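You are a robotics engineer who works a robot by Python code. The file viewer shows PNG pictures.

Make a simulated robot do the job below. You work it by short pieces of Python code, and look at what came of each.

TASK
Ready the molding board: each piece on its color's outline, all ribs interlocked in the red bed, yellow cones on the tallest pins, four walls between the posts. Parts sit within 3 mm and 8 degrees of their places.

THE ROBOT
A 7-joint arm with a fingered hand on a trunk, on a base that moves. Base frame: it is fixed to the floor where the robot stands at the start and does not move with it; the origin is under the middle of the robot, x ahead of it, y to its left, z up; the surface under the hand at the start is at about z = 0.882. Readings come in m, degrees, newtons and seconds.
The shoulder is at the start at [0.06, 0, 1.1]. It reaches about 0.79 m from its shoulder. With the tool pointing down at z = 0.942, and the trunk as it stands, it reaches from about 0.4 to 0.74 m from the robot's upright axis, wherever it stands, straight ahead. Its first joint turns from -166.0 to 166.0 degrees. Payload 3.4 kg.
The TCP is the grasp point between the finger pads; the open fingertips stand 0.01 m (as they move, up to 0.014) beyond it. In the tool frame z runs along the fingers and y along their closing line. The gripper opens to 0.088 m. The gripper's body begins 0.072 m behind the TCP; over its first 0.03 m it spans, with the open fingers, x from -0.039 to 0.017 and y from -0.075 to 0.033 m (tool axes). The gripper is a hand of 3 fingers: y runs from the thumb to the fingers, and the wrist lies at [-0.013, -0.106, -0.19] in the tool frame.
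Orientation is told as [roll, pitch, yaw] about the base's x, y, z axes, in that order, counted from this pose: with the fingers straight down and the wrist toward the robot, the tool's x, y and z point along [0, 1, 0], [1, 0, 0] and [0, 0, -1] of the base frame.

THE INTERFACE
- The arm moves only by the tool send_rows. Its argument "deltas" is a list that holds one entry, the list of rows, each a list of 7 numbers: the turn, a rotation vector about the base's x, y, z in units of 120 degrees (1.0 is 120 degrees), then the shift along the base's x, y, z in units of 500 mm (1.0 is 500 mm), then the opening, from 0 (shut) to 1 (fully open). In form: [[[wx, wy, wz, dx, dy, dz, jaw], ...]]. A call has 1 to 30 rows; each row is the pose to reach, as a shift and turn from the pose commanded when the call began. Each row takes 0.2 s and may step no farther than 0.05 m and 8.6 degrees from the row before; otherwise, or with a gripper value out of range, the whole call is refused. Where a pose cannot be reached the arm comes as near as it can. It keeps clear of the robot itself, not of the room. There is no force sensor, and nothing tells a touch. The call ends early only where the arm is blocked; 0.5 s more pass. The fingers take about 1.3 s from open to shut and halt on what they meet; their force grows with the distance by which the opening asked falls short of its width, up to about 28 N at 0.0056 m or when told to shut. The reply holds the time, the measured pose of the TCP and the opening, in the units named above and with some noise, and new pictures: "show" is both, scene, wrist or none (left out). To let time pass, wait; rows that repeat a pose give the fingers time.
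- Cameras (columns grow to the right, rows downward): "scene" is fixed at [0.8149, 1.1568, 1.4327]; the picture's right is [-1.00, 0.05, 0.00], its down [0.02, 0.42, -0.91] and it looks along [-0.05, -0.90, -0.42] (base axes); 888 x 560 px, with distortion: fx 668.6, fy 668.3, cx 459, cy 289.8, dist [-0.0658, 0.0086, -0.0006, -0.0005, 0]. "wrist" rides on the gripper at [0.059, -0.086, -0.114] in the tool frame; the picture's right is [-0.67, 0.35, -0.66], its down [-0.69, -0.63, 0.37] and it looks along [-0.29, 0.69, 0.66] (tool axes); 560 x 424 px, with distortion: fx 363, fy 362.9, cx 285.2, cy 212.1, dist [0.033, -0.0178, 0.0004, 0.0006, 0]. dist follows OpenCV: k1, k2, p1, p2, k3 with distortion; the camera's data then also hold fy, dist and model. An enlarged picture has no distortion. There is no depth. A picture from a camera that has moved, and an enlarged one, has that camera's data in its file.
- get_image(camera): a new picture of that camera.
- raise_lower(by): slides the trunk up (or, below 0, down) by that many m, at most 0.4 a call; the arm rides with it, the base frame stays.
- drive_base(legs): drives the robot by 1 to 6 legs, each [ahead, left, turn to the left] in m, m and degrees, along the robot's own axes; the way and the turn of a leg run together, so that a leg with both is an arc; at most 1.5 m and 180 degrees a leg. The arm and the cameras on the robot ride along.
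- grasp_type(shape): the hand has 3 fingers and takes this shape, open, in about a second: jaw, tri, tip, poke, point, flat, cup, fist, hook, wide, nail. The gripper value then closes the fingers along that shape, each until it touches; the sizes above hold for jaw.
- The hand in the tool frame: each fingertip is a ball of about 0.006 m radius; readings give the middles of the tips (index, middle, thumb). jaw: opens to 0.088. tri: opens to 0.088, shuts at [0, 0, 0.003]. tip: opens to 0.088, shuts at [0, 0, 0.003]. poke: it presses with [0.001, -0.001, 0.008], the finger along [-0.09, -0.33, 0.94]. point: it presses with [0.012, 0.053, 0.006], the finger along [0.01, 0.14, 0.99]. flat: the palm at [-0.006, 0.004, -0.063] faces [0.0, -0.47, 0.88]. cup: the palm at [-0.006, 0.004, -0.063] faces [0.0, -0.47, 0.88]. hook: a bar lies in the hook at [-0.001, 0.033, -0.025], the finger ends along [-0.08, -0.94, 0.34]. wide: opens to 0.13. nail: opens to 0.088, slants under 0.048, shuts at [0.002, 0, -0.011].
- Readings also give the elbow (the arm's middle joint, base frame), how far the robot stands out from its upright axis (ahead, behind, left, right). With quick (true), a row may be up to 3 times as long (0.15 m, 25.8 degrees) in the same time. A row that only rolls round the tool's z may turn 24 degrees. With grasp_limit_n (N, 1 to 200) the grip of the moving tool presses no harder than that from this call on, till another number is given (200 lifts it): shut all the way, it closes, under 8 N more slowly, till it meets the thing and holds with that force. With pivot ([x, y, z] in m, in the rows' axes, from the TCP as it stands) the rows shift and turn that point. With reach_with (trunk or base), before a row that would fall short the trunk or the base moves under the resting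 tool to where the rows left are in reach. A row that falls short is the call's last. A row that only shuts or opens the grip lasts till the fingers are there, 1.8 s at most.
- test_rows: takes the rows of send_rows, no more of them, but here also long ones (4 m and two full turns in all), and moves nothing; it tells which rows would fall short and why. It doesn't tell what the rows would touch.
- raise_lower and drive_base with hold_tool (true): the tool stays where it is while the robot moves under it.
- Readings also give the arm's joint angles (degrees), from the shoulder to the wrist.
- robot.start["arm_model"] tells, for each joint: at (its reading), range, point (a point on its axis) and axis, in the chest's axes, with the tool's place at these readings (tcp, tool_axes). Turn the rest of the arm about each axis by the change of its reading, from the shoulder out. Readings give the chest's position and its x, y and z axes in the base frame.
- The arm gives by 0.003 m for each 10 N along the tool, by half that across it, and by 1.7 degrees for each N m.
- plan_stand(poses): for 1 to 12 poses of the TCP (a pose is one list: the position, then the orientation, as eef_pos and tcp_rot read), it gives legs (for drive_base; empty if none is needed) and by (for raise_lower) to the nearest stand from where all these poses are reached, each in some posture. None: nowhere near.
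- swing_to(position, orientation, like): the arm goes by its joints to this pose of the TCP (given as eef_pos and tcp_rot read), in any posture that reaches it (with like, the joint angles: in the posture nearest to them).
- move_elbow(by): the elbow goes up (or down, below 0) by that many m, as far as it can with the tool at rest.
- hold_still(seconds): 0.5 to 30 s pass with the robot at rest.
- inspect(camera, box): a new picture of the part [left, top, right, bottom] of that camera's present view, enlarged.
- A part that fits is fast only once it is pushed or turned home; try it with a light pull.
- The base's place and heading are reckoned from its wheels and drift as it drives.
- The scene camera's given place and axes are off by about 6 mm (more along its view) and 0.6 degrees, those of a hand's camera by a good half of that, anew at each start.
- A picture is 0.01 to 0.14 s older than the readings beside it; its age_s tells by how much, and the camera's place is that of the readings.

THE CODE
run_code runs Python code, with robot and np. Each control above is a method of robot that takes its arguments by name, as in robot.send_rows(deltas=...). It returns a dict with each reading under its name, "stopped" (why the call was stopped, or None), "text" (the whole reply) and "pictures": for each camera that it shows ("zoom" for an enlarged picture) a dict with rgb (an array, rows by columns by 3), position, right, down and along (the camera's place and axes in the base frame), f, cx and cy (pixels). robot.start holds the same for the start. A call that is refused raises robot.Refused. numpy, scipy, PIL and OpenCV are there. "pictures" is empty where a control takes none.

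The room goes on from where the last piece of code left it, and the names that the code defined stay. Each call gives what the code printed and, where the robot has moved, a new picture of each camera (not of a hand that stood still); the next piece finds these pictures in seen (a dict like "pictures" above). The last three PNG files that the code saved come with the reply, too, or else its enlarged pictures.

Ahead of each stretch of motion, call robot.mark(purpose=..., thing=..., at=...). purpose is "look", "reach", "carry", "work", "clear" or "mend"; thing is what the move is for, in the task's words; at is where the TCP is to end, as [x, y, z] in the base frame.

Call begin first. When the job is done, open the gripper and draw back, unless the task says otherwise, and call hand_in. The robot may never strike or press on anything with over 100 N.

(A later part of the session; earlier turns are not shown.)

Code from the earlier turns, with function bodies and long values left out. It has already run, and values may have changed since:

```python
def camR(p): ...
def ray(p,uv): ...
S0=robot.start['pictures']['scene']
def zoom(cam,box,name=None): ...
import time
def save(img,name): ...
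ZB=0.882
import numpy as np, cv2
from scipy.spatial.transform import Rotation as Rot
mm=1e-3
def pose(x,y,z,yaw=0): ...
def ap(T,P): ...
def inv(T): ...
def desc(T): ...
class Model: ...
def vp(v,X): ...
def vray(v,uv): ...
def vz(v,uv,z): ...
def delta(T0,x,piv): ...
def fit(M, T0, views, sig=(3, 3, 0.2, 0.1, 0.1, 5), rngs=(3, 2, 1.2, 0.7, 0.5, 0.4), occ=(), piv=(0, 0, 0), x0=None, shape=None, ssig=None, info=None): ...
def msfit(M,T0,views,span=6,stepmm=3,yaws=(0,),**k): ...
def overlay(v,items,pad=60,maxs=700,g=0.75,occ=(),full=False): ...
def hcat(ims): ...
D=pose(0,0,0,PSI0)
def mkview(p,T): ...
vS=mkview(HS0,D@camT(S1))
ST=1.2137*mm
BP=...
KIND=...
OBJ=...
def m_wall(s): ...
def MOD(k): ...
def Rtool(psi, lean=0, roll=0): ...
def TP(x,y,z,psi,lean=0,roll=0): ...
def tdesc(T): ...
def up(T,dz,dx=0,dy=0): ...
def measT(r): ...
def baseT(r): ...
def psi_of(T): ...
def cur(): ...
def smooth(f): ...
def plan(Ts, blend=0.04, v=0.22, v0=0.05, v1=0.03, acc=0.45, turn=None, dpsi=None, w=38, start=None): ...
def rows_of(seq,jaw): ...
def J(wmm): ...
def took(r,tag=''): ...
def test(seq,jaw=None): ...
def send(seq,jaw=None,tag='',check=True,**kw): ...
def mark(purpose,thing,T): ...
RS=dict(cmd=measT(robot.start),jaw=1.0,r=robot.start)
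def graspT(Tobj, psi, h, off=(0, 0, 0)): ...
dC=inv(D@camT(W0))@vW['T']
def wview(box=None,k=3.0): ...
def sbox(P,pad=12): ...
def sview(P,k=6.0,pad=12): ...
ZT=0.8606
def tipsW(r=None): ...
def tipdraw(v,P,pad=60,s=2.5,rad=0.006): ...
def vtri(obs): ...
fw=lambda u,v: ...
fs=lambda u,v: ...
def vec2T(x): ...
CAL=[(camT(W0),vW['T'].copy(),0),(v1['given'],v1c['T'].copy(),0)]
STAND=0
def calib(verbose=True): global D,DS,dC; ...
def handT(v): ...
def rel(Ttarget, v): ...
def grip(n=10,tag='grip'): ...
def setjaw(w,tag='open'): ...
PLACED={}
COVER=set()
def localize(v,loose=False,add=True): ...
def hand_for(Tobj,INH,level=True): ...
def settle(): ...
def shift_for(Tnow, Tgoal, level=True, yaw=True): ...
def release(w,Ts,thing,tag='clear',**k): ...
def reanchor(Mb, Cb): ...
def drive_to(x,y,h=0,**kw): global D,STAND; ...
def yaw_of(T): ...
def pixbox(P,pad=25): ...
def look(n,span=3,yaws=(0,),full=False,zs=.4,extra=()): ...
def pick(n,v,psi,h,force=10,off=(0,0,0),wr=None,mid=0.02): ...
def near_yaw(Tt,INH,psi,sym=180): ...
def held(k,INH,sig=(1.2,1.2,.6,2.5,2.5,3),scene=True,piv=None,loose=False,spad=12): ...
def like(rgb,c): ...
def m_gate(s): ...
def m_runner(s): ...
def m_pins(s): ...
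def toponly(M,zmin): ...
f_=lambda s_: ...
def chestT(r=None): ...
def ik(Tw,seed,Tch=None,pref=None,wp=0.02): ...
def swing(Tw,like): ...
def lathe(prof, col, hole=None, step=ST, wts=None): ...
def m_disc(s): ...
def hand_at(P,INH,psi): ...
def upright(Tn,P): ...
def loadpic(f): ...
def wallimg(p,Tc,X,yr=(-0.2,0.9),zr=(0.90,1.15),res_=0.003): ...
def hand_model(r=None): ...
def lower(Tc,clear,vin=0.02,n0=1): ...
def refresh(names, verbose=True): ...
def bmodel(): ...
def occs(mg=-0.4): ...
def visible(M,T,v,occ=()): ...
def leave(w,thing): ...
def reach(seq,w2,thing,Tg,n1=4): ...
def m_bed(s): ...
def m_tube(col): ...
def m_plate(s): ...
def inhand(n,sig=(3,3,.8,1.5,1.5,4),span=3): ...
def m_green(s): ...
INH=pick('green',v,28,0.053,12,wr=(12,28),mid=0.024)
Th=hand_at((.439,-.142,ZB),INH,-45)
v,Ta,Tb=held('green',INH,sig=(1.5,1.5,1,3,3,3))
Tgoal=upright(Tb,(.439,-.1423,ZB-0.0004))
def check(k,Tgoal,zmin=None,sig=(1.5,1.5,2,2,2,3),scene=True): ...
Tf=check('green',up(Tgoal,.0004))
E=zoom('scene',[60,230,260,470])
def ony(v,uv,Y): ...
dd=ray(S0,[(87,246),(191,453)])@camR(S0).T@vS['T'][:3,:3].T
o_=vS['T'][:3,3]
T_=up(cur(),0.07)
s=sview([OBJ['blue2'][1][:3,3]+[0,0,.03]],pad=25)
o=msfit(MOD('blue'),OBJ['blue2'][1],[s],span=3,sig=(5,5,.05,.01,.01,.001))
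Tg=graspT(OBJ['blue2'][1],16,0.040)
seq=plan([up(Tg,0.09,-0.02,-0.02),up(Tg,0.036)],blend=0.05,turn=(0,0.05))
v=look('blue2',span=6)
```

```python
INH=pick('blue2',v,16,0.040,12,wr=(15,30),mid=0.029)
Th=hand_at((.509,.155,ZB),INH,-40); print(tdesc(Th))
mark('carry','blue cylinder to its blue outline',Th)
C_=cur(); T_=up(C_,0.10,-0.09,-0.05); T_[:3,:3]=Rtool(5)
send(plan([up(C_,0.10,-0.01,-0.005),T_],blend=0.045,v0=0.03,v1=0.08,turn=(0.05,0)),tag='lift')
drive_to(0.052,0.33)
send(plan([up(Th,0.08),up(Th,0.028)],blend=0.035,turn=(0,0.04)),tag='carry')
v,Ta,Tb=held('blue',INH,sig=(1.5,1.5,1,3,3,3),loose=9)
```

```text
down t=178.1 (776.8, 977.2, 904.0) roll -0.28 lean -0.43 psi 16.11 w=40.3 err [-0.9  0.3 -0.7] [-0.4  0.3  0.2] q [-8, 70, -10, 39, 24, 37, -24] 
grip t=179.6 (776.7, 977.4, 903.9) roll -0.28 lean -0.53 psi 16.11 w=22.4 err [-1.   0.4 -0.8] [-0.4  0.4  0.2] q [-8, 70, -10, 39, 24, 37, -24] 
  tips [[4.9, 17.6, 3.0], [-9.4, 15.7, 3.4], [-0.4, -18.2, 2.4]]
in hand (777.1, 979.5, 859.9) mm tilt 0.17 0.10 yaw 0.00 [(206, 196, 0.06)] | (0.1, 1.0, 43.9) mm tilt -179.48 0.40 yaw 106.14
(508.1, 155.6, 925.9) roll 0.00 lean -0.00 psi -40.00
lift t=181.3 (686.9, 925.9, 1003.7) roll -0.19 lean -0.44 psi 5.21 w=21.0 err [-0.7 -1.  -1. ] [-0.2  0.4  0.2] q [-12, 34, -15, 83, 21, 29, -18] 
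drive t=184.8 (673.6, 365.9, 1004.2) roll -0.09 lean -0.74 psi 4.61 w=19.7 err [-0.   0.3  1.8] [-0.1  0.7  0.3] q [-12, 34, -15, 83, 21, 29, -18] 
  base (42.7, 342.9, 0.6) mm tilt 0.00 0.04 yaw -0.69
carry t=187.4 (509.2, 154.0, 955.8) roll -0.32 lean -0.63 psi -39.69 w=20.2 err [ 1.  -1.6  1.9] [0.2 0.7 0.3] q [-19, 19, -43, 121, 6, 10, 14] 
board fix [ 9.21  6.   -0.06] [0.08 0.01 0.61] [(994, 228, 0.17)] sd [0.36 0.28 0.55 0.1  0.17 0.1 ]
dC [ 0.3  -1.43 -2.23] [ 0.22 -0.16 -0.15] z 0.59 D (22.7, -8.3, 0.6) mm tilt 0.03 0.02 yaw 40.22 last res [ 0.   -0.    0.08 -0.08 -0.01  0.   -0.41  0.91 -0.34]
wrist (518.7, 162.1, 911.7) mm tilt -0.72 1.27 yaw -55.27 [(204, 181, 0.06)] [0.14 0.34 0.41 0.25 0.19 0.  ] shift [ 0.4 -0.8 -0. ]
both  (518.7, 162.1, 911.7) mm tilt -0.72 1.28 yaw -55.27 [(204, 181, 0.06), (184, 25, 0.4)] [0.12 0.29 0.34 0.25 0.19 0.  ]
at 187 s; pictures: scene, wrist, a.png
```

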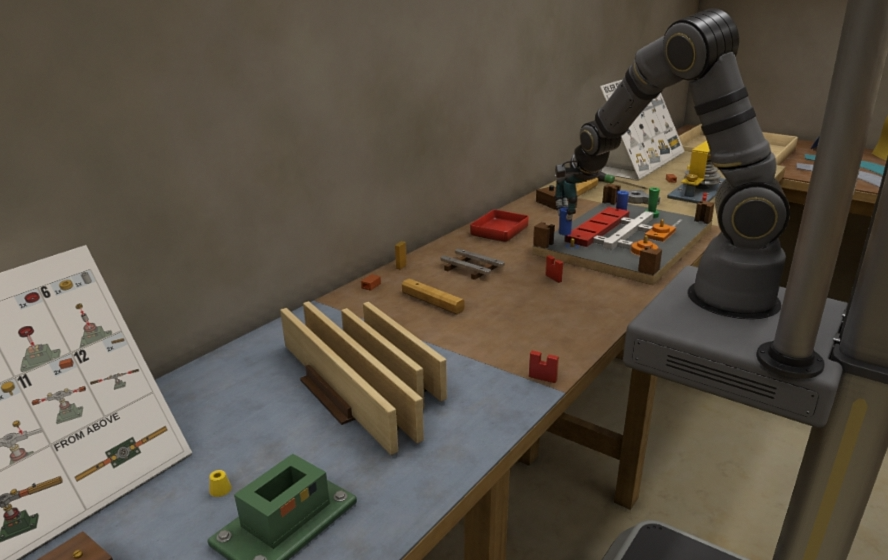

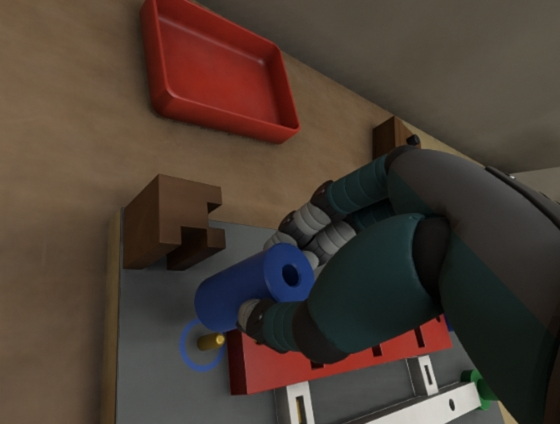

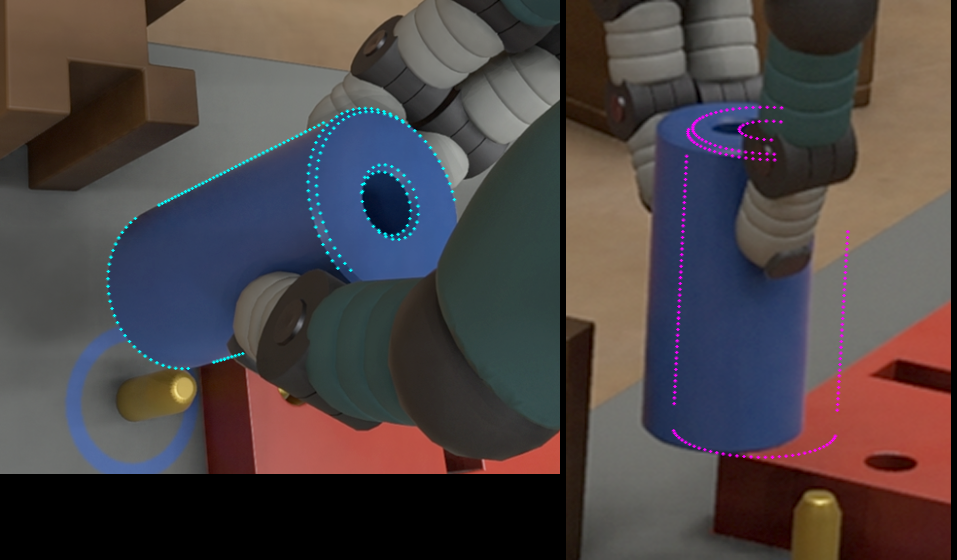

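```python
def coarse(M,T0,v,span=25,yaws=(-1.5,-.75,0,.75,1.5),piv=(0,0,0),step=1.25,occ=(),top=4):
    A,ok=visible(M,T0,v,list(occ)+list(v.get('occ',[]))); A=A[ok]; k=min(1.0,700/v['f'])
    im=cv2.resize(v['rgb'],None,fx=k,fy=k,interpolation=cv2.INTER_AREA).astype(np.float32); b=cv2.GaussianBlur(im,(0,0),1.0)
    gx=cv2.Sobel(b,cv2.CV_32F,1,0)/8; gy=cv2.Sobel(b,cv2.CV_32F,0,1)/8; nm=130/np.clip(b.mean(2),40,130)
    Jxx=(gx*gx).sum(2)*nm**2;Jyy=(gy*gy).sum(2)*nm**2;Jxy=(gx*gy).sum(2)*nm**2; mag=np.sqrt(Jxx+Jyy)+1e-6; w=np.tanh(mag/10)
    c2=(Jxx-Jyy)/mag**2*w; s2=2*Jxy/mag**2*w; maps={}
    for c in np.unique(A[:,9]).astype(int):
        l=cv2.dilate(like(b,c),np.ones((5,5),np.uint8)); maps[c]=cv2.GaussianBlur(np.dstack([c2*l,s2*l]),(0,0),1.8)
    Pw=ap(T0,A[:,:3]); t=vp(v,Pw+1e-4*A[:,3:6]@T0[:3,:3].T)-vp(v,Pw); a=np.arctan2(t[:,1],t[:,0])+np.pi/2; cs=np.c_[np.cos(2*a),np.sin(2*a)]*A[:,10:11]
    H,W=im.shape[:2]; res=[]; g=np.arange(-span,span+.01,step)
    for yw in yaws:
        P=ap(delta(T0,np.array([0,0,0,0,0,np.radians(yw)]),piv),A[:,:3])
        for dx in g:
            Q=(P[None]+np.c_[np.full(len(g),dx),g,0*g][:,None]*mm).reshape(-1,3); uv=np.round((vp(v,Q)+.5)*k-.5).astype(int).reshape(len(g),-1,2)
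            ins=(uv[...,0]>=0)&(uv[...,0]<W)&(uv[...,1]>=0)&(uv[...,1]<H); uu=np.clip(uv[...,0],0,W-1); vv=np.clip(uv[...,1],0,H-1); sc=np.zeros(len(g))
            for c,m in maps.items(): i=A[:,9]==c; sc+=((m[vv[:,i],uu[:,i]]*cs[i]).sum(-1)*ins[:,i]).sum(1)
            res+=[(s_,dx,dy,yw) for s_,dy in zip(sc,g)]
    res.sort(reverse=True); out=[]
    for r in res:
        if all(np.hypot(r[1]-q[1],r[2]-q[2])>3 for q in out): out.append(r)
        if len(out)>=top: break
    return out
def cfit(M,T0,views,span=25,yaws=(0,),piv=(0,0,0),occ=(),**k):
    os_=[fit(M,T0,views,x0=[c[1]*mm,c[2]*mm,0,0,0,np.radians(c[3])],piv=piv,occ=occ,rngs=(2,1.5,1,.7,.5,.4),**k) for c in coarse(M,T0,views[0],span,yaws,piv,occ=occ)]
    return max(os_,key=lambda o:o['score'])
def localize(v,loose=False,add=True):
    H=handT(v); B=bmodel(); hm=hand_model(); v['occ']=[(hm,H,1*mm)]+occs()
    k=dict(sig=(25,25,1,.2,.2,1.5) if loose else (1.5,1.5,1,.25,.25,.3),piv=H[:3,3])
    o=cfit(B,np.eye(4),[v],span=25,yaws=(-1.5,-.75,0,.75,1.5),**k) if loose else fit(B,np.eye(4),[v],rngs=(1.5,1,.7,.5,.4),**k)
    v['T']=inv(o['T'])@v['T']; v['occ']=[(hm,handT(v),1*mm)]
    print('board fix',np.round(-o['x'][:3]/mm,2),np.round(-np.degrees(o['x'][3:]),2),o['stats'],'sd',np.round(o['sd'],2))
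    if add: CAL.append((v['given'],v['T'].copy(),STAND)); calib(False)
    return o
CAL.pop(); t=time.time()
o=localize(v,loose=True); print(time.time()-t, desc(D), 'base',desc(D@baseT(RS['r'])))
v,Ta,Tb=held('blue',INH,sig=(1.5,1.5,1,3,3,3))
```

```text
board fix [ 6.52 -0.54 -0.97] [-0.11 -0.07  0.22] [(1044, 696, 0.21)] sd [0.16 0.12 0.2  0.05 0.11 0.04]
12.541673183441162 (29.9, -10.9, 0.6) mm tilt 0.02 0.03 yaw 40.44 base (55.7, 341.7, 0.5) mm tilt -0.00 0.04 yaw 0.14
board fix [-0.03  0.02 -0.97] [-0.05 -0.08 -0.02] [(1075, 717, 0.21)] sd [0.16 0.12 0.2  0.05 0.12 0.03]
wrist (525.3, 161.5, 910.8) mm tilt -0.72 1.11 yaw -55.07 [(204, 181, 0.06)] [0.14 0.34 0.41 0.25 0.19 0.  ] shift [ 0.4 -0.8 -0. ]
both  (525.2, 161.7, 911.1) mm tilt -0.75 1.01 yaw -55.07 [(204, 183, 0.08), (183, 122, 0.23)] [0.08 0.15 0.13 0.2  0.17 0.  ]
at 187 s; pictures: a.png
```

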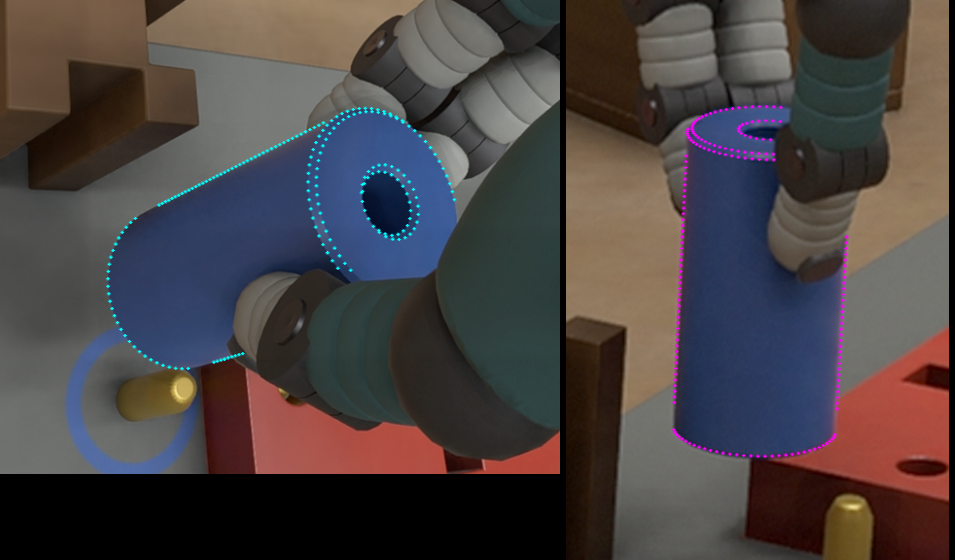

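```python
Tgoal=upright(Tb,(.509,.1553,ZB-0.0004))
lower(shift_for(Tb,Tgoal,level=False),0.0215,vin=0.02,n0=4)
Tf=check('blue',up(Tgoal,.0004))
```

```text
lower t=189.9 (509.1, 154.5, 926.6) roll 0.37 lean 0.67 psi -38.97 w=20.1 err [ 2.3 -0.6  2.4] [0.3 0.4 0.2] q [-10, 20, -35, 126, 8, 1, 12] 
board fix [-0.11  0.83  0.2 ] [ 0.3  -0.11 -0.16] [(879, 347, 0.16)] sd [0.21 0.33 0.25 0.09 0.18 0.08]
check (509.2, 155.3, 882.2) mm tilt 0.10 0.08 yaw -55.06 [(209, 42, 0.19), (198, 139, 0.21)] [0.22 0.38 0.17 0.33 0.27 0.  ]
at 190 s; pictures: scene, wrist, a.png
```

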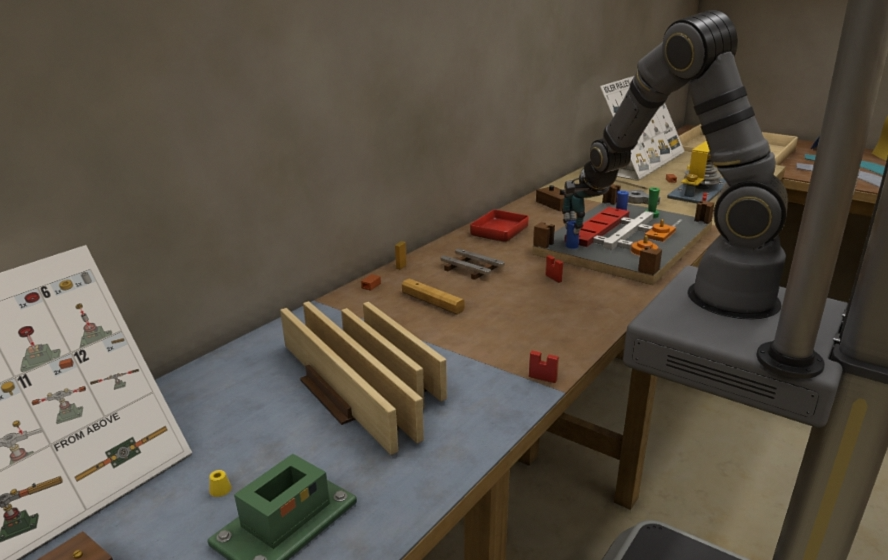

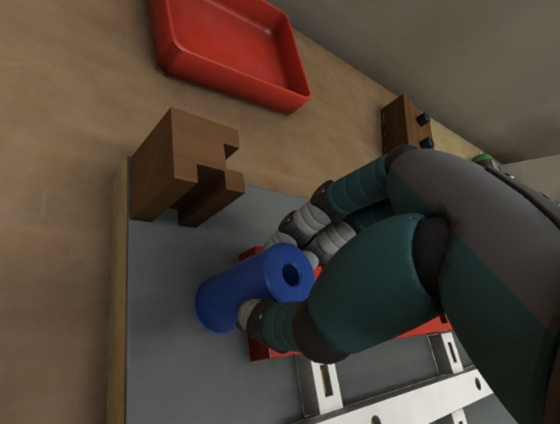

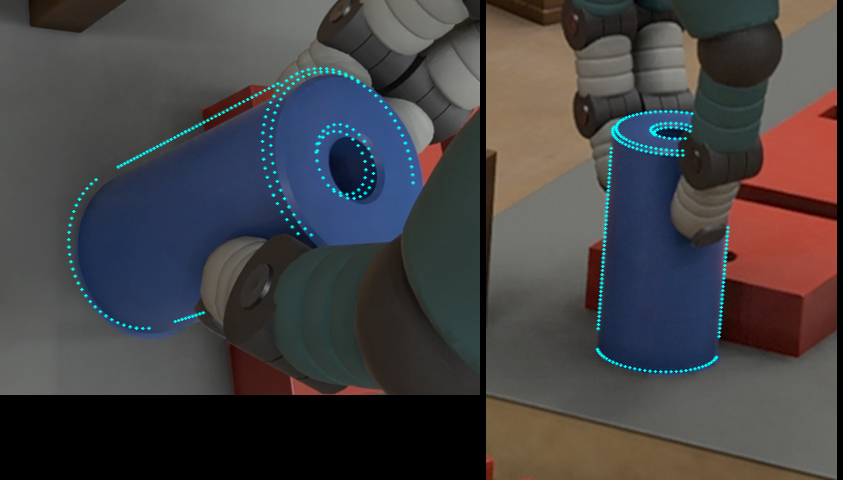

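```python
def localize(v,loose=False,add=True):
    H=handT(v); B=bmodel(); hm=hand_model(); v['occ']=[(hm,H,1*mm)]+occs()
    k=dict(sig=(25,25,1.5,.2,.2,1.5) if loose else (2,2,1.5,.25,.25,.3),piv=H[:3,3])
    o=cfit(B,np.eye(4),[v],span=25,yaws=(-1.5,-.75,0,.75,1.5),**k) if loose else cfit(B,np.eye(4),[v],span=5,**k)
    v['T']=inv(o['T'])@v['T']; v['occ']=[(hm,handT(v),1*mm)]
    print('board fix',np.round(-o['x'][:3]/mm,2),np.round(-np.degrees(o['x'][3:]),2),o['stats'],'sd',np.round(o['sd'],2))
    if add: CAL.append((v['given'],v['T'].copy(),STAND)); calib(False)
    return o
CAL.pop(); PLACED['blueL']=('blue',pose(.5092,.1553,ZB)); COVER.add('blueL')
vv=RS['v']; vv['T']=D@vv['given']@dC; localize(vv)
s=sview([OBJ['rib1'][1][:3,3]+[0,0,.02]],pad=25); s['occ']=[(hand_model(),cur(),2*mm)]
o=msfit(MOD('rib'),pose(.4831,.2868,ZT,-24.5),[s],span=3,sig=(5,5,.05,.01,.01,5)); print(desc(o['T']),o['stats']); assert o['stats'][0][1]>100
OBJ['rib1'][1]=o['T']
Tg=graspT(OBJ['rib1'][1],yaw_of(OBJ['rib1'][1])-90,0.025)
T_=up(cur(),0.06); T_[:3,:3]=Rtool(psi_of(cur()))
seq=plan([T_,up(Tg,0.095),up(Tg,0.04)],blend=[0.035,0.04],turn=(0.035,0.02)); assert test(seq+plan([Tg],start=seq[-1]))
leave(40,'blue cylinder')
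reach(seq,24,'red cross rib',Tg)
v=look('rib1',span=3)
s=refresh(list(PLACED))
```

```text
board fix [ 1.5   1.17 -1.14] [-0.07 -0.08  0.15] [(849, 658, 0.15)] sd [0.18 0.15 0.23 0.07 0.13 0.05]
(483.8, 285.9, 860.6) mm tilt 0.00 0.00 yaw -25.22 [(274, 178, 0.22)]
open t=191.2 (508.6, 154.2, 925.0) roll 0.37 lean 0.58 psi -38.95 w=38.9 err [ 1.5 -1.1  0.8] [0.3 0.5 0.2] q [-10, 20, -35, 126, 8, 1, 12] 
hover t=194.6 (484.9, 284.2, 931.1) roll -0.33 lean -0.57 psi -114.85 w=24.9 err [-0.  -0.6  2.5] [0.7 0.1 0.4] q [-62, 62, -75, 106, 26, 68, 94] 
rib1 (484.2, 285.7, 860.6) mm tilt -0.00 0.00 yaw -23.09 moved [ 0.4 -0.3 -0. ] [(211, 112, 0.17)] [0.25 0.17 0.39 0.05 0.05 0.5 ]
  gB (464.4, -50.4, 882.8) mm tilt -0.00 -0.00 yaw 0.06 [(131, 130, 0.07)]
  gD (412.6, -29.5, 882.8) mm tilt -0.00 0.00 yaw -0.71 [(157, 157, 0.1)]
  gA (465.4, 100.1, 882.8) mm tilt -0.00 0.00 yaw 0.25 [(133, 133, 0.06)]
  gC (412.4, 90.7, 882.8) mm tilt -0.00 0.00 yaw -0.27 [(160, 160, 0.06)]
  disc (368.1, 89.7, 882.2) mm tilt 0.22 -0.00 yaw -35.18 [(318, 225, 0.2)]
  runner (438.9, 1.5, 882.0) mm tilt -0.01 0.11 yaw -0.07 [(334, 322, 0.06)]
  bed (508.8, 20.0, 882.4) mm tilt 0.02 -0.10 yaw 0.27 [(455, 450, 0.09)]
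  blueR (509.1, -115.1, 882.0) mm tilt 0.00 -0.00 yaw -0.00 [(212, 161, 0.2)]
  plate (375.6, -29.7, 882.2) mm tilt -0.00 -0.00 yaw -0.00 [(407, 345, 0.14)]
  green (439.3, -141.2, 882.0) mm tilt -0.00 -0.00 yaw 0.00 [(330, 233, 0.23)]
  blueL (509.2, 155.2, 882.0) mm tilt -0.00 0.00 yaw -0.00 [(113, 69, 0.15)]
at 195 s; pictures: scene, wrist, a.png
```

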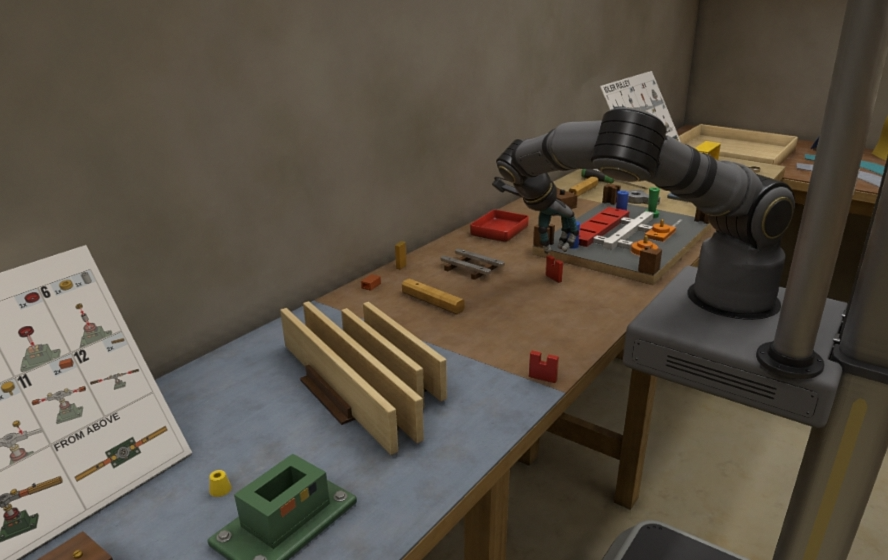

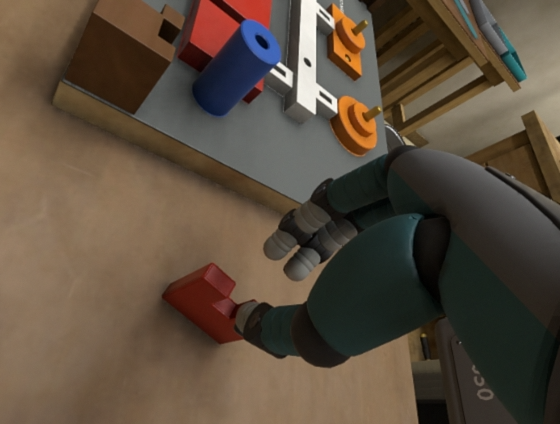

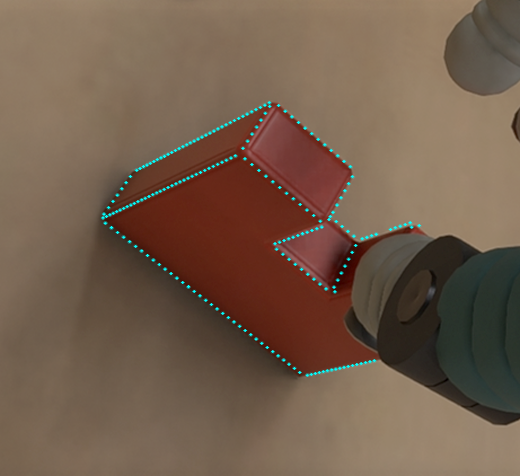

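```python
class RModel(Model):
    rho=1.0*mm; crease=0.25
    def all(s,cam):
        if s._a is None: s._a=np.vstack(s.E)
        E=s._a;v=cam-E[:,:3];v/=np.linalg.norm(v,axis=1,keepdims=True);n1,n2=E[:,6:9],E[:,12:15]
        a1=(v*n1).sum(1);a2=(v*n2).sum(1);Dd=np.where((a1>=a2)[:,None],E[:,9:12],E[:,15:18]);vis=np.maximum(a1,a2)>0.0
        cvx=(E[:,9:12]*n2).sum(1)<-0.5;sil=(a1*a2<0);b=n1+n2
        m=np.cross(E[:,3:6],v);m/=np.linalg.norm(m,axis=1,keepdims=True)+1e-12;m*=np.sign((m*b).sum(1)+1e-12)[:,None]
        P=E[:,:3]+cvx[:,None]*s.rho*(-b+np.where(sil[:,None],m,b/np.sqrt(2)));Dd=np.where((sil&cvx)[:,None],-m,Dd)
        w=E[:,19]*np.where(sil&cvx,1,s.crease)
        return np.c_[P,E[:,3:6],Dd,E[:,18],w,vis]
    def seg(s,*a,**k): k['trim']=1.6*mm; Model.seg(s,*a,**k)
    def inside(s,Q,m=0.0): return Model.inside(s,Q,m-0.25*s.rho if m<0 else m)
def m_rib(s):
    L,t,H,nw,nz,rho=s;M=RModel('red',ST*.8);M.rho=rho
    M.prism([(-L/2,0),(L/2,0),(L/2,H),(nw/2,H),(nw/2,nz),(-nw/2,nz),(-nw/2,H),(-L/2,H)],-t/2,t/2,axes=(0,2,1),skip0=False)
    M.solid((-L/2,-t/2,0),(L/2,t/2,nz));M.solid((-L/2,-t/2,0),(-nw/2,t/2,H));M.solid((nw/2,-t/2,0),(L/2,t/2,H));return M
vf=wview(); localize(vf); vz_=wview([140,240,280,360],k=5); vz_['T']=vf['T']; vz_['occ']=vf['occ']
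s=sview([OBJ['rib1'][1][:3,3]+[0,0,.02]],pad=25); s['occ']=vf['occ']
s0=np.array([44,10,44,11.6,30,1.2])*mm
o=fit(m_rib,up(OBJ['rib1'][1],-.0006),[vz_,s],sig=(3,3,1,.05,.05,4),shape=s0,ssig=np.array([1,1,1.5,1,1.5,.5])*mm,rngs=(1.5,1.2,1,.7,.5,.4,.3)); print(desc(o['T']),o['shape']/mm,o['stats'])
s2=sview([OBJ['rib2'][1][:3,3]+[0,0,.02]],pad=25)
o2=fit(m_rib,up(OBJ['rib2'][1],-.0006),[s2],sig=(3,3,.2,.05,.05,4),shape=o['shape'],ssig=np.array([1,1,1.5,1,1.5,.1])*mm,rngs=(1.2,1,.7,.5,.4,.3)); print(desc(o2['T']),o2['shape']/mm,o2['stats'])
save(hcat([overlay(q,[(m_rib(o['shape']),o['T'],(0,255,255))],pad=30,maxs=600,g=.6) for q in (vz_,s)]+[overlay(s2,[(m_rib(o2['shape']),o2['T'],(0,255,255))],pad=20,maxs=500,g=.6)]),'a.png')
```

```text
board fix [-0.63  1.18  0.67] [ 0.03  0.04 -0.1 ] [(1716, 1503, 0.18)] sd [0.06 0.19 0.18 0.03 0.05 0.03]
(483.4, 286.9, 860.1) mm tilt 0.00 0.00 yaw -24.36 [43.8906  9.6187 44.0376 11.431  29.8057  1.3195] [(260, 239, 0.06), (353, 287, 0.12)]
(320.8, 625.5, 860.0) mm tilt -0.00 0.00 yaw 9.89 [43.7568  9.6857 43.9349 11.2948 29.7204  1.3193] [(364, 338, 0.08)]
at 195 s; pictures: a.png
```

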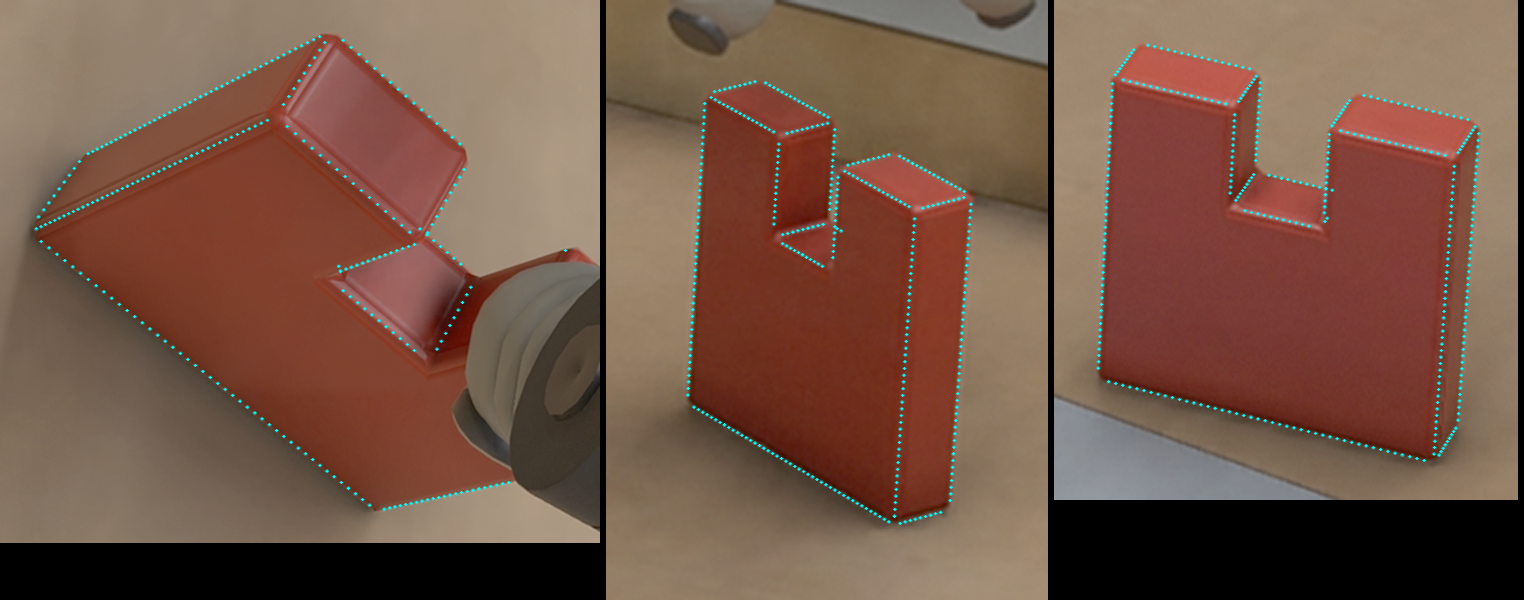

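```python
ZT=0.860
KIND['rib']=[m_rib,np.array([43.85,9.68,44,11.35,29.8,1.32])*mm]; OBJ['rib1'][1]=o['T']; OBJ['rib2'][1]=o2['T']
INH=pick('rib1',vf,yaw_of(OBJ['rib1'][1])-90,0.0255,14,wr=(1,11),mid=0.03)
def slotT(k,z=0): B=PLACED['bed'][1]; P=ap(B,(0,k*.06505,0)); return pose(P[0],P[1],ZB+z,yaw_of(B))
Tt=near_yaw(slotT(0),INH,-90); Th=hand_for(Tt,INH); print(tdesc(Th))
mark('carry','red cross rib to the middle slot of the red bed',Th)
send(plan([up(cur(),0.105),up(Th,0.085),up(Th,0.0205)],blend=0.04,turn=(0.04,0.04)),tag='carry')
v,Ta,Tb=held('rib',INH,sig=(1.5,1.5,1,3,3,3)); print(desc(Tt))
```

```text
down t=196.0 (483.3, 285.4, 889.7) roll -0.43 lean -0.48 psi -114.36 w=24.9 err [-0.9  0.3  1.5] [0.6 0.2 0.3] q [-60, 65, -70, 106, 29, 63, 96] 
grip t=197.4 (483.5, 285.4, 889.8) roll -0.43 lean -0.48 psi -114.36 w=7.5 err [-0.8  0.2  1.6] [0.6 0.2 0.3] q [-60, 65, -70, 106, 29, 63, 95] 
  tips [[5.0, 5.9, 3.0], [-8.5, 5.8, 2.8], [0.0, -10.8, 2.6]]
in hand (483.4, 289.2, 860.2) mm tilt 0.74 0.77 yaw -25.60 [(233, 169, 0.08)] | (-1.7, -2.0, 27.7) mm tilt -179.89 -0.30 yaw 1.18
(510.5, 18.0, 909.7) roll 0.00 lean -0.00 psi -88.55
carry t=200.5 (511.4, 18.5, 931.6) roll -0.04 lean -0.60 psi -88.46 w=5.8 err [0.8 0.5 1.4] [0.6 0.1 0.1] q [-14, 52, -60, 96, 21, 33, 47] 
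board fix [0.2  0.31 0.99] [ 0.    0.   -0.08] [(1030, 901, 0.15)] sd [0.1  0.1  0.22 0.08 0.06 0.03]
wrist (511.5, 22.3, 903.6) mm tilt 1.93 -1.31 yaw -1.30 [(235, 229, 0.09)] [0.24 0.45 0.63 0.38 0.38 0.53] shift [-0.   0.2 -0.3]
both  (511.6, 22.4, 903.7) mm tilt 1.88 -1.34 yaw -1.38 [(236, 231, 0.09), (269, 225, 0.17)] [0.06 0.1  0.1  0.28 0.21 0.37]
(508.8, 20.0, 882.0) mm tilt 0.00 0.00 yaw 0.27
at 200 s; pictures: scene, wrist, a.png
```

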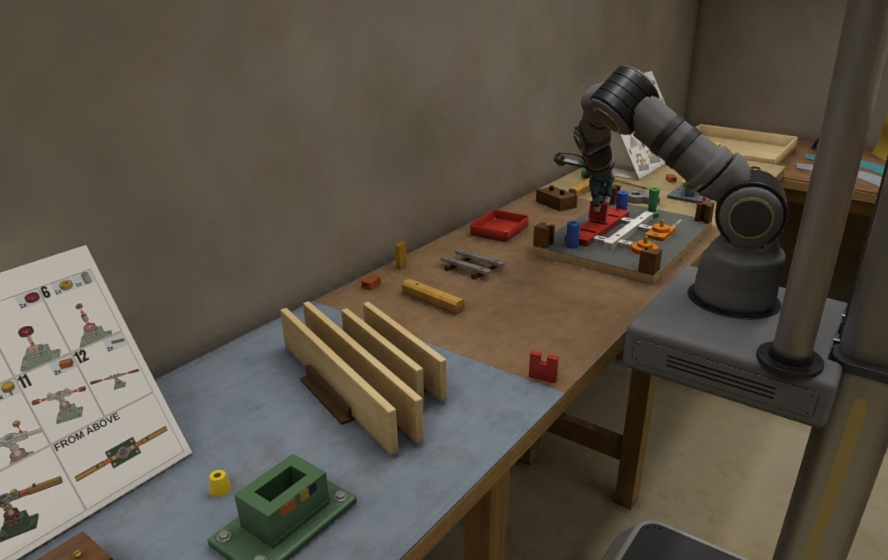

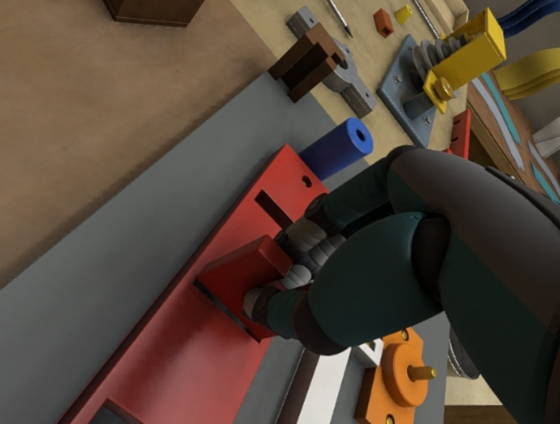

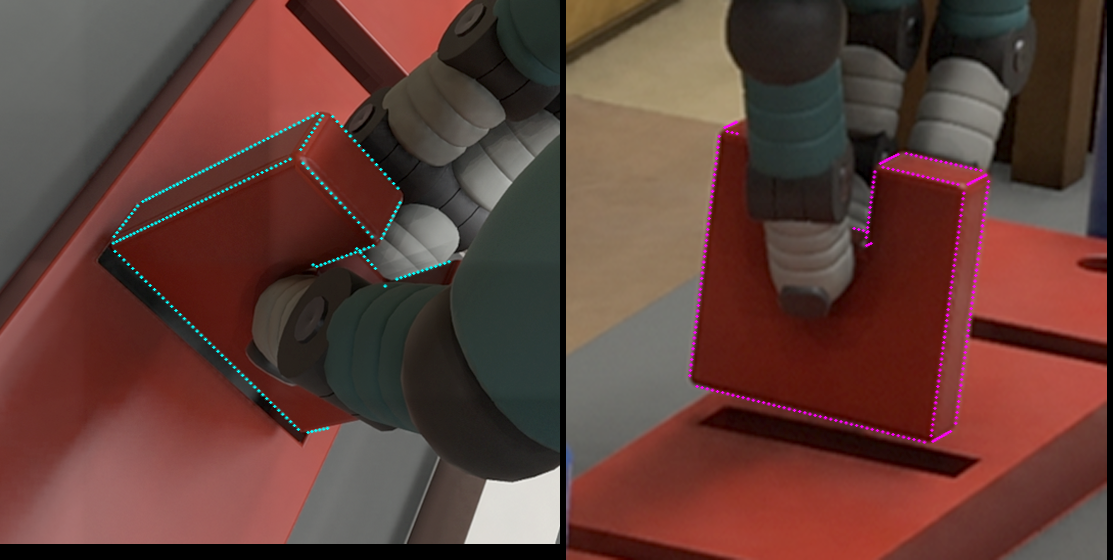

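```python
def align(k,Tn,Tgoal,**kw):
    I=inv(handT(RS['v']))@Tn; Tc=shift_for(Tn,Tgoal,level=False); L=np.linalg.norm(Tc[:3,3]-cur()[:3,3])
    sp=max(0.008,min(0.03,L/0.55)); send(plan([Tc],v=sp,v0=sp,v1=sp),tag='align')
    v,Ta,Tb=held(k,I,sig=(1.5,1.5,1,1.5,1.5,1.5),**kw); print('off',np.round((Tb[:3,3]-Tgoal[:3,3])/mm,2),np.round(np.degrees(Rot.from_matrix(Tb[:3,:3]@Tgoal[:3,:3].T).as_rotvec()),2)); return Tb
Tb=align('rib',Tb,up(Tt,0.018))
```

```text
align t=201.7 (508.7, 17.0, 928.9) roll -1.54 lean 0.90 psi -86.66 w=5.9 err [0.1 0.3 2.3] [0.9 0.2 0.2] q [-14, 54, -60, 96, 20, 31, 46] 
board fix [-1.52  1.03  0.74] [ 0.05 -0.01  0.  ] [(1004, 906, 0.14)] sd [0.08 0.09 0.2  0.07 0.05 0.03]
wrist (508.7, 19.4, 899.4) mm tilt 0.36 0.77 yaw 0.53 [(236, 220, 0.08)] [0.23 0.42 0.53 0.37 0.31 0.4 ] shift [ 0.2 -0.2 -0.2]
both  (508.7, 19.5, 899.7) mm tilt 0.07 1.19 yaw 0.21 [(236, 234, 0.1), (274, 238, 0.21)] [0.06 0.1  0.11 0.25 0.22 0.33]
off [-0.1  -0.48 -0.31] [ 0.07  1.19 -0.06]
at 202 s; pictures: scene, wrist, a.png
```

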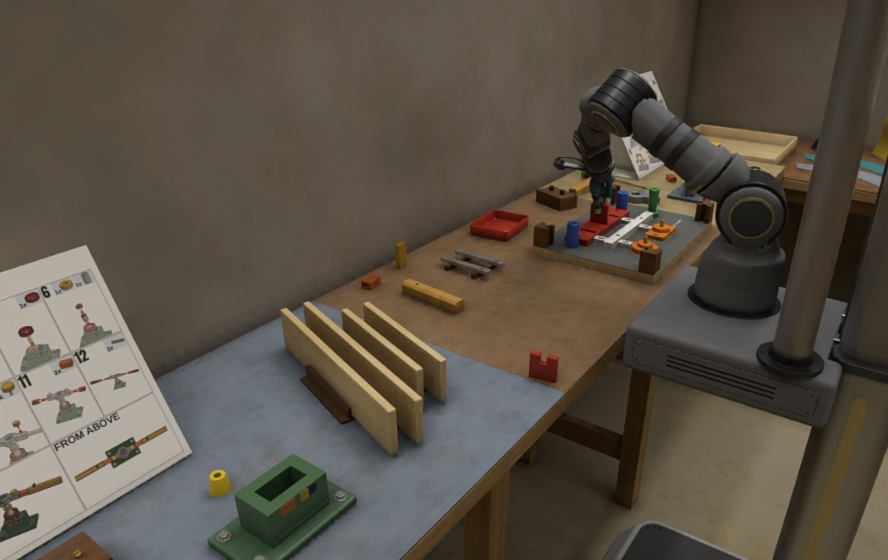

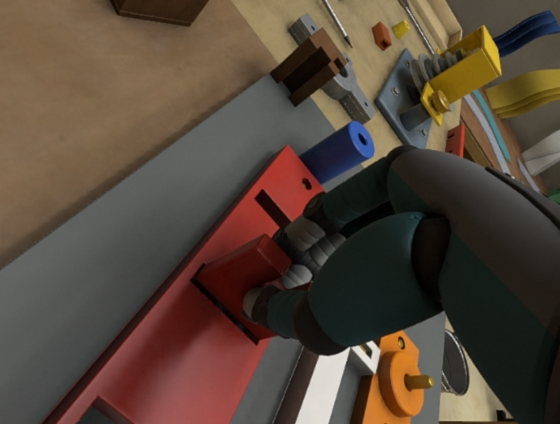

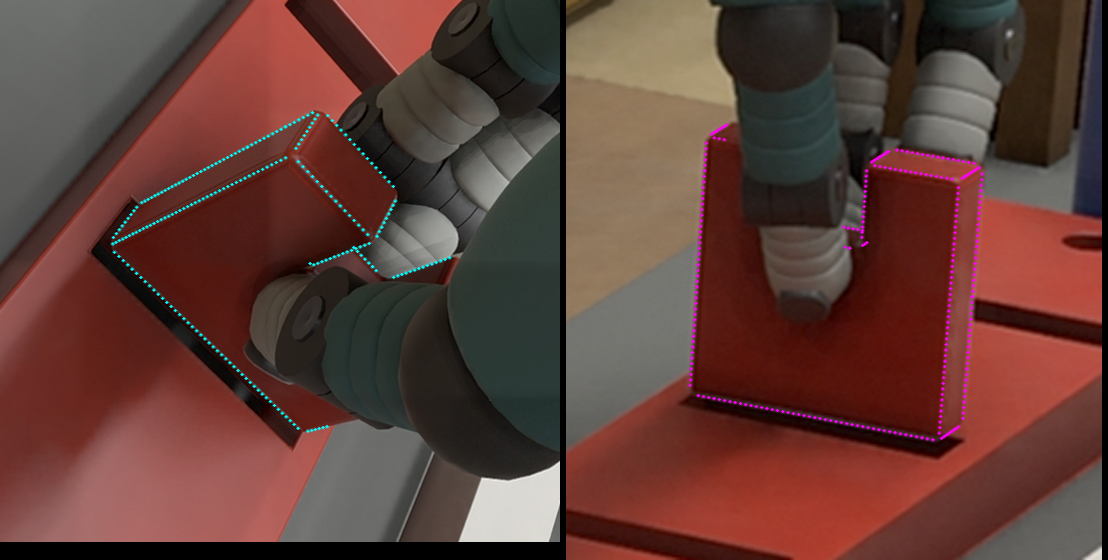

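```python
Tgoal=up(Tt,-0.0004)
Tc=shift_for(Tb,Tgoal,level=False)
lower(Tc,0.0172,vin=0.016,n0=1)
Tf=check('rib',up(Tgoal,.0004))
```

```text
lower t=203.6 (509.4, 17.5, 911.0) roll -0.33 lean 1.20 psi -86.71 w=5.9 err [1.5 0.1 2.5] [0.7 0.1 0.2] q [-14, 55, -59, 98, 22, 28, 47] 
board fix [ 0.7   0.78 -0.65] [-0.05 -0.15  0.02] [(1052, 917, 0.13)] sd [0.07 0.1  0.2  0.08 0.05 0.03]
check (508.8, 20.2, 882.5) mm tilt -0.33 -0.05 yaw -0.00 [(148, 119, 0.12), (178, 142, 0.2)] [0.22 0.49 0.12 0.82 0.34 0.66]
at 204 s; pictures: scene, wrist, a.png
```

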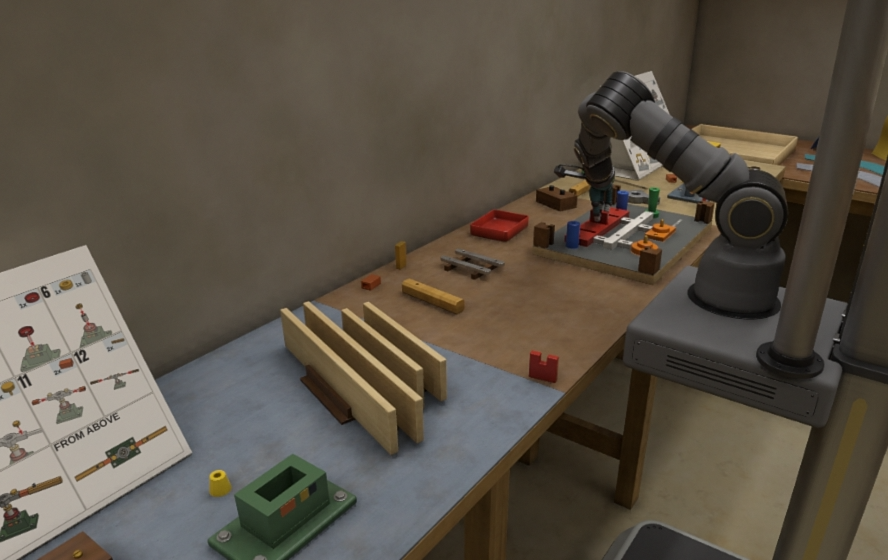

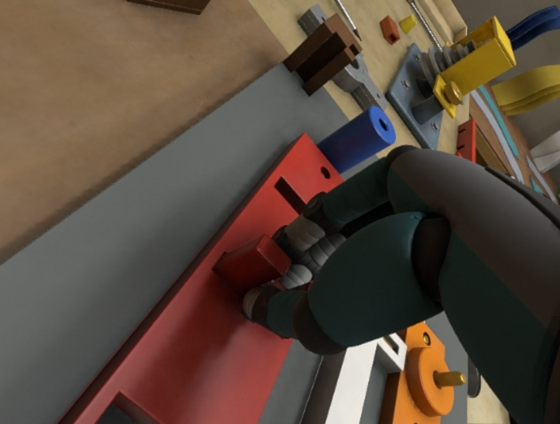

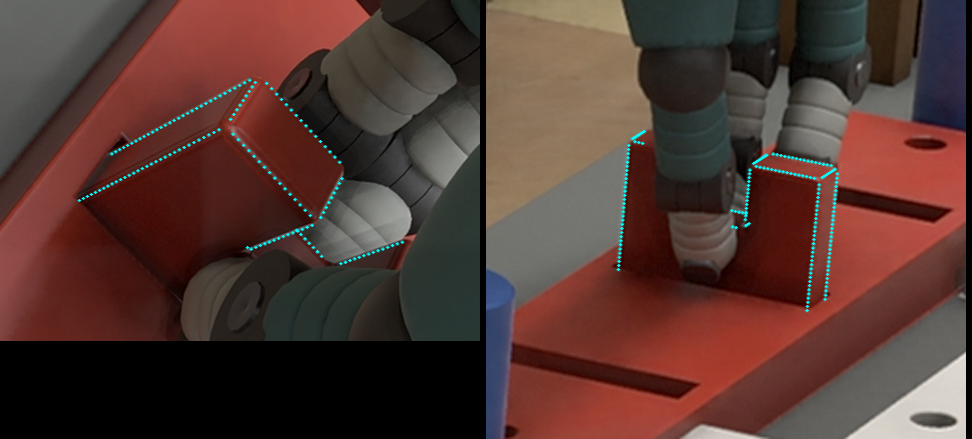

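```python
PLACED['ribM']=('rib',pose(Tf[0,3],Tf[1,3],ZB,yaw_of(Tf)))
# this view also shows the second cone
print('cone2 approx',vz(RS['v'],(np.array([408,23.])-[285.2,212.1])/363/1.012*RS['v']['f']+[RS['v']['cx'],RS['v']['cy']],ZT+.011))
Tg=graspT(OBJ['rib2'][1],yaw_of(OBJ['rib2'][1])-90,0.0255)
T_=up(cur(),0.075); T_[:3,:3]=Rtool(psi_of(cur()))
seq=plan([T_,up(Tg,0.10),up(Tg,0.04)],blend=[0.04,0.05],turn=(0.035,0.02)); assert test(seq+plan([Tg],start=seq[-1]))
leave(23,'red cross rib')
reach(seq,23,'red cross rib',Tg)
v=look('rib2',span=6)
```

```text
cone2 approx [ 0.5082 -0.6621  0.871 ]
open t=204.9 (509.7, 17.6, 911.0) roll -0.33 lean 1.20 psi -86.67 w=23.2 err [1.6 0.2 2.5] [0.7 0.1 0.2] q [-14, 55, -59, 98, 22, 28, 47] 
hover t=210.8 (322.7, 623.8, 929.1) roll -0.23 lean -0.60 psi -80.17 w=23.3 err [ 0.3 -1.5  0.6] [ 0.6  0.3 -0.1] q [-89, 36, -29, 100, -6, 78, 143] 
rib2 (320.2, 626.2, 860.0) mm tilt 0.00 0.00 yaw 10.04 moved [-0.7  0.6  0. ] [(254, 250, 0.07)] [0.11 0.19 0.35 0.05 0.05 0.31]
at 211 s; pictures: scene, wrist, a.png
```

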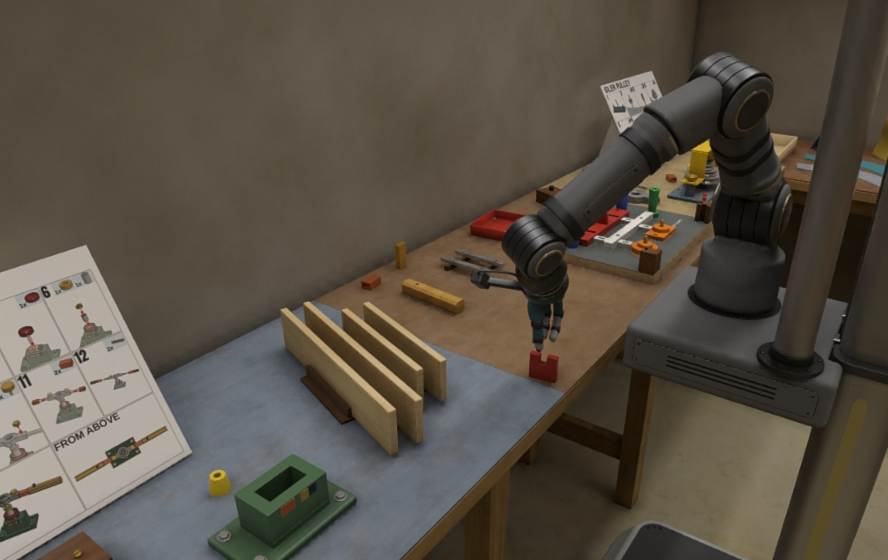

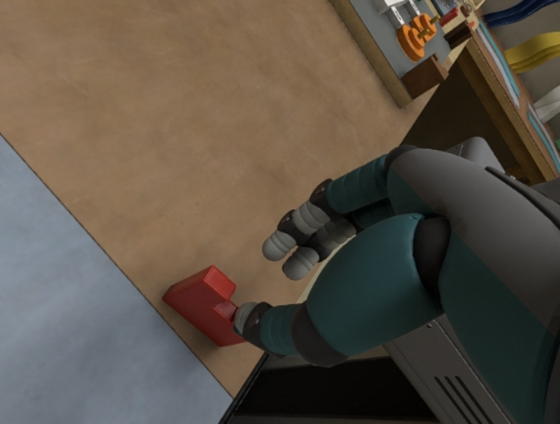

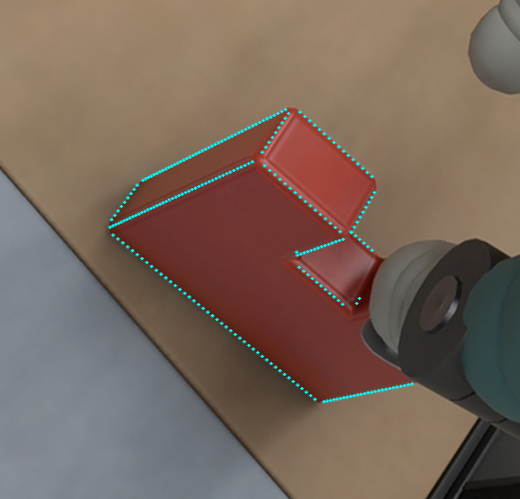

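```python
INH=pick('rib2',v,yaw_of(OBJ['rib2'][1])-90,0.0255,14,wr=(1,11),mid=0.03)
Tt=near_yaw(slotT(1),INH,-90); Th=hand_for(Tt,INH); print(tdesc(Th))
mark('carry','red cross rib to the left slot of the red bed',Th)
send(plan([up(cur(),0.105),up(Th,0.09),up(Th,0.020)],blend=0.04,turn=(0.04,0.04)),tag='carry')
v,Ta,Tb=held('rib',INH,sig=(1.5,1.5,1,3,3,3)); print(desc(Tt))
```

```text
down t=212.2 (322.4, 624.3, 889.9) roll -0.23 lean -0.60 psi -79.47 w=23.3 err [ 1.2 -1.8  1.3] [0.5 0.3 0.5] q [-88, 41, -27, 100, -4, 72, 144] 
grip t=213.8 (322.2, 624.7, 889.6) roll -0.13 lean -0.60 psi -79.47 w=4.5 err [ 1.  -1.5  1. ] [0.6 0.2 0.5] q [-88, 41, -27, 100, -4, 72, 144] 
  tips [[3.4, 7.1, 3.5], [-8.7, 6.7, 2.6], [0.0, -10.2, 1.4]]
in hand (319.6, 627.7, 860.2) mm tilt 2.33 0.39 yaw 9.12 [(230, 222, 0.1)] | (-2.5, -1.9, 28.6) mm tilt -178.42 -0.19 yaw 1.33
(511.1, 83.2, 910.6) roll 0.00 lean -0.00 psi -88.40
carry t=218.2 (512.8, 83.1, 932.2) roll 0.07 lean -0.70 psi -88.07 w=4.6 err [ 1.7 -0.1  1.7] [ 0.7 -0.   0.3] q [-16, 39, -48, 104, -10, 33, 76] 
board fix [ 0.08 -0.74  0.73] [ 0.03 -0.02  0.07] [(1270, 1063, 0.16)] sd [0.1  0.09 0.21 0.05 0.05 0.03]
wrist (510.7, 85.7, 903.3) mm tilt 3.11 -0.71 yaw 2.21 [(232, 230, 0.07)] [0.23 0.4  0.57 0.34 0.32 0.46] shift [-0.   0.1 -0.2]
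both  (510.8, 85.8, 903.5) mm tilt 3.08 -0.67 yaw 2.22 [(232, 229, 0.08), (249, 194, 0.24)] [0.06 0.1  0.11 0.27 0.25 0.39]
(508.5, 85.1, 882.0) mm tilt 0.00 0.00 yaw 0.27
at 218 s; pictures: scene, wrist, a.png
```

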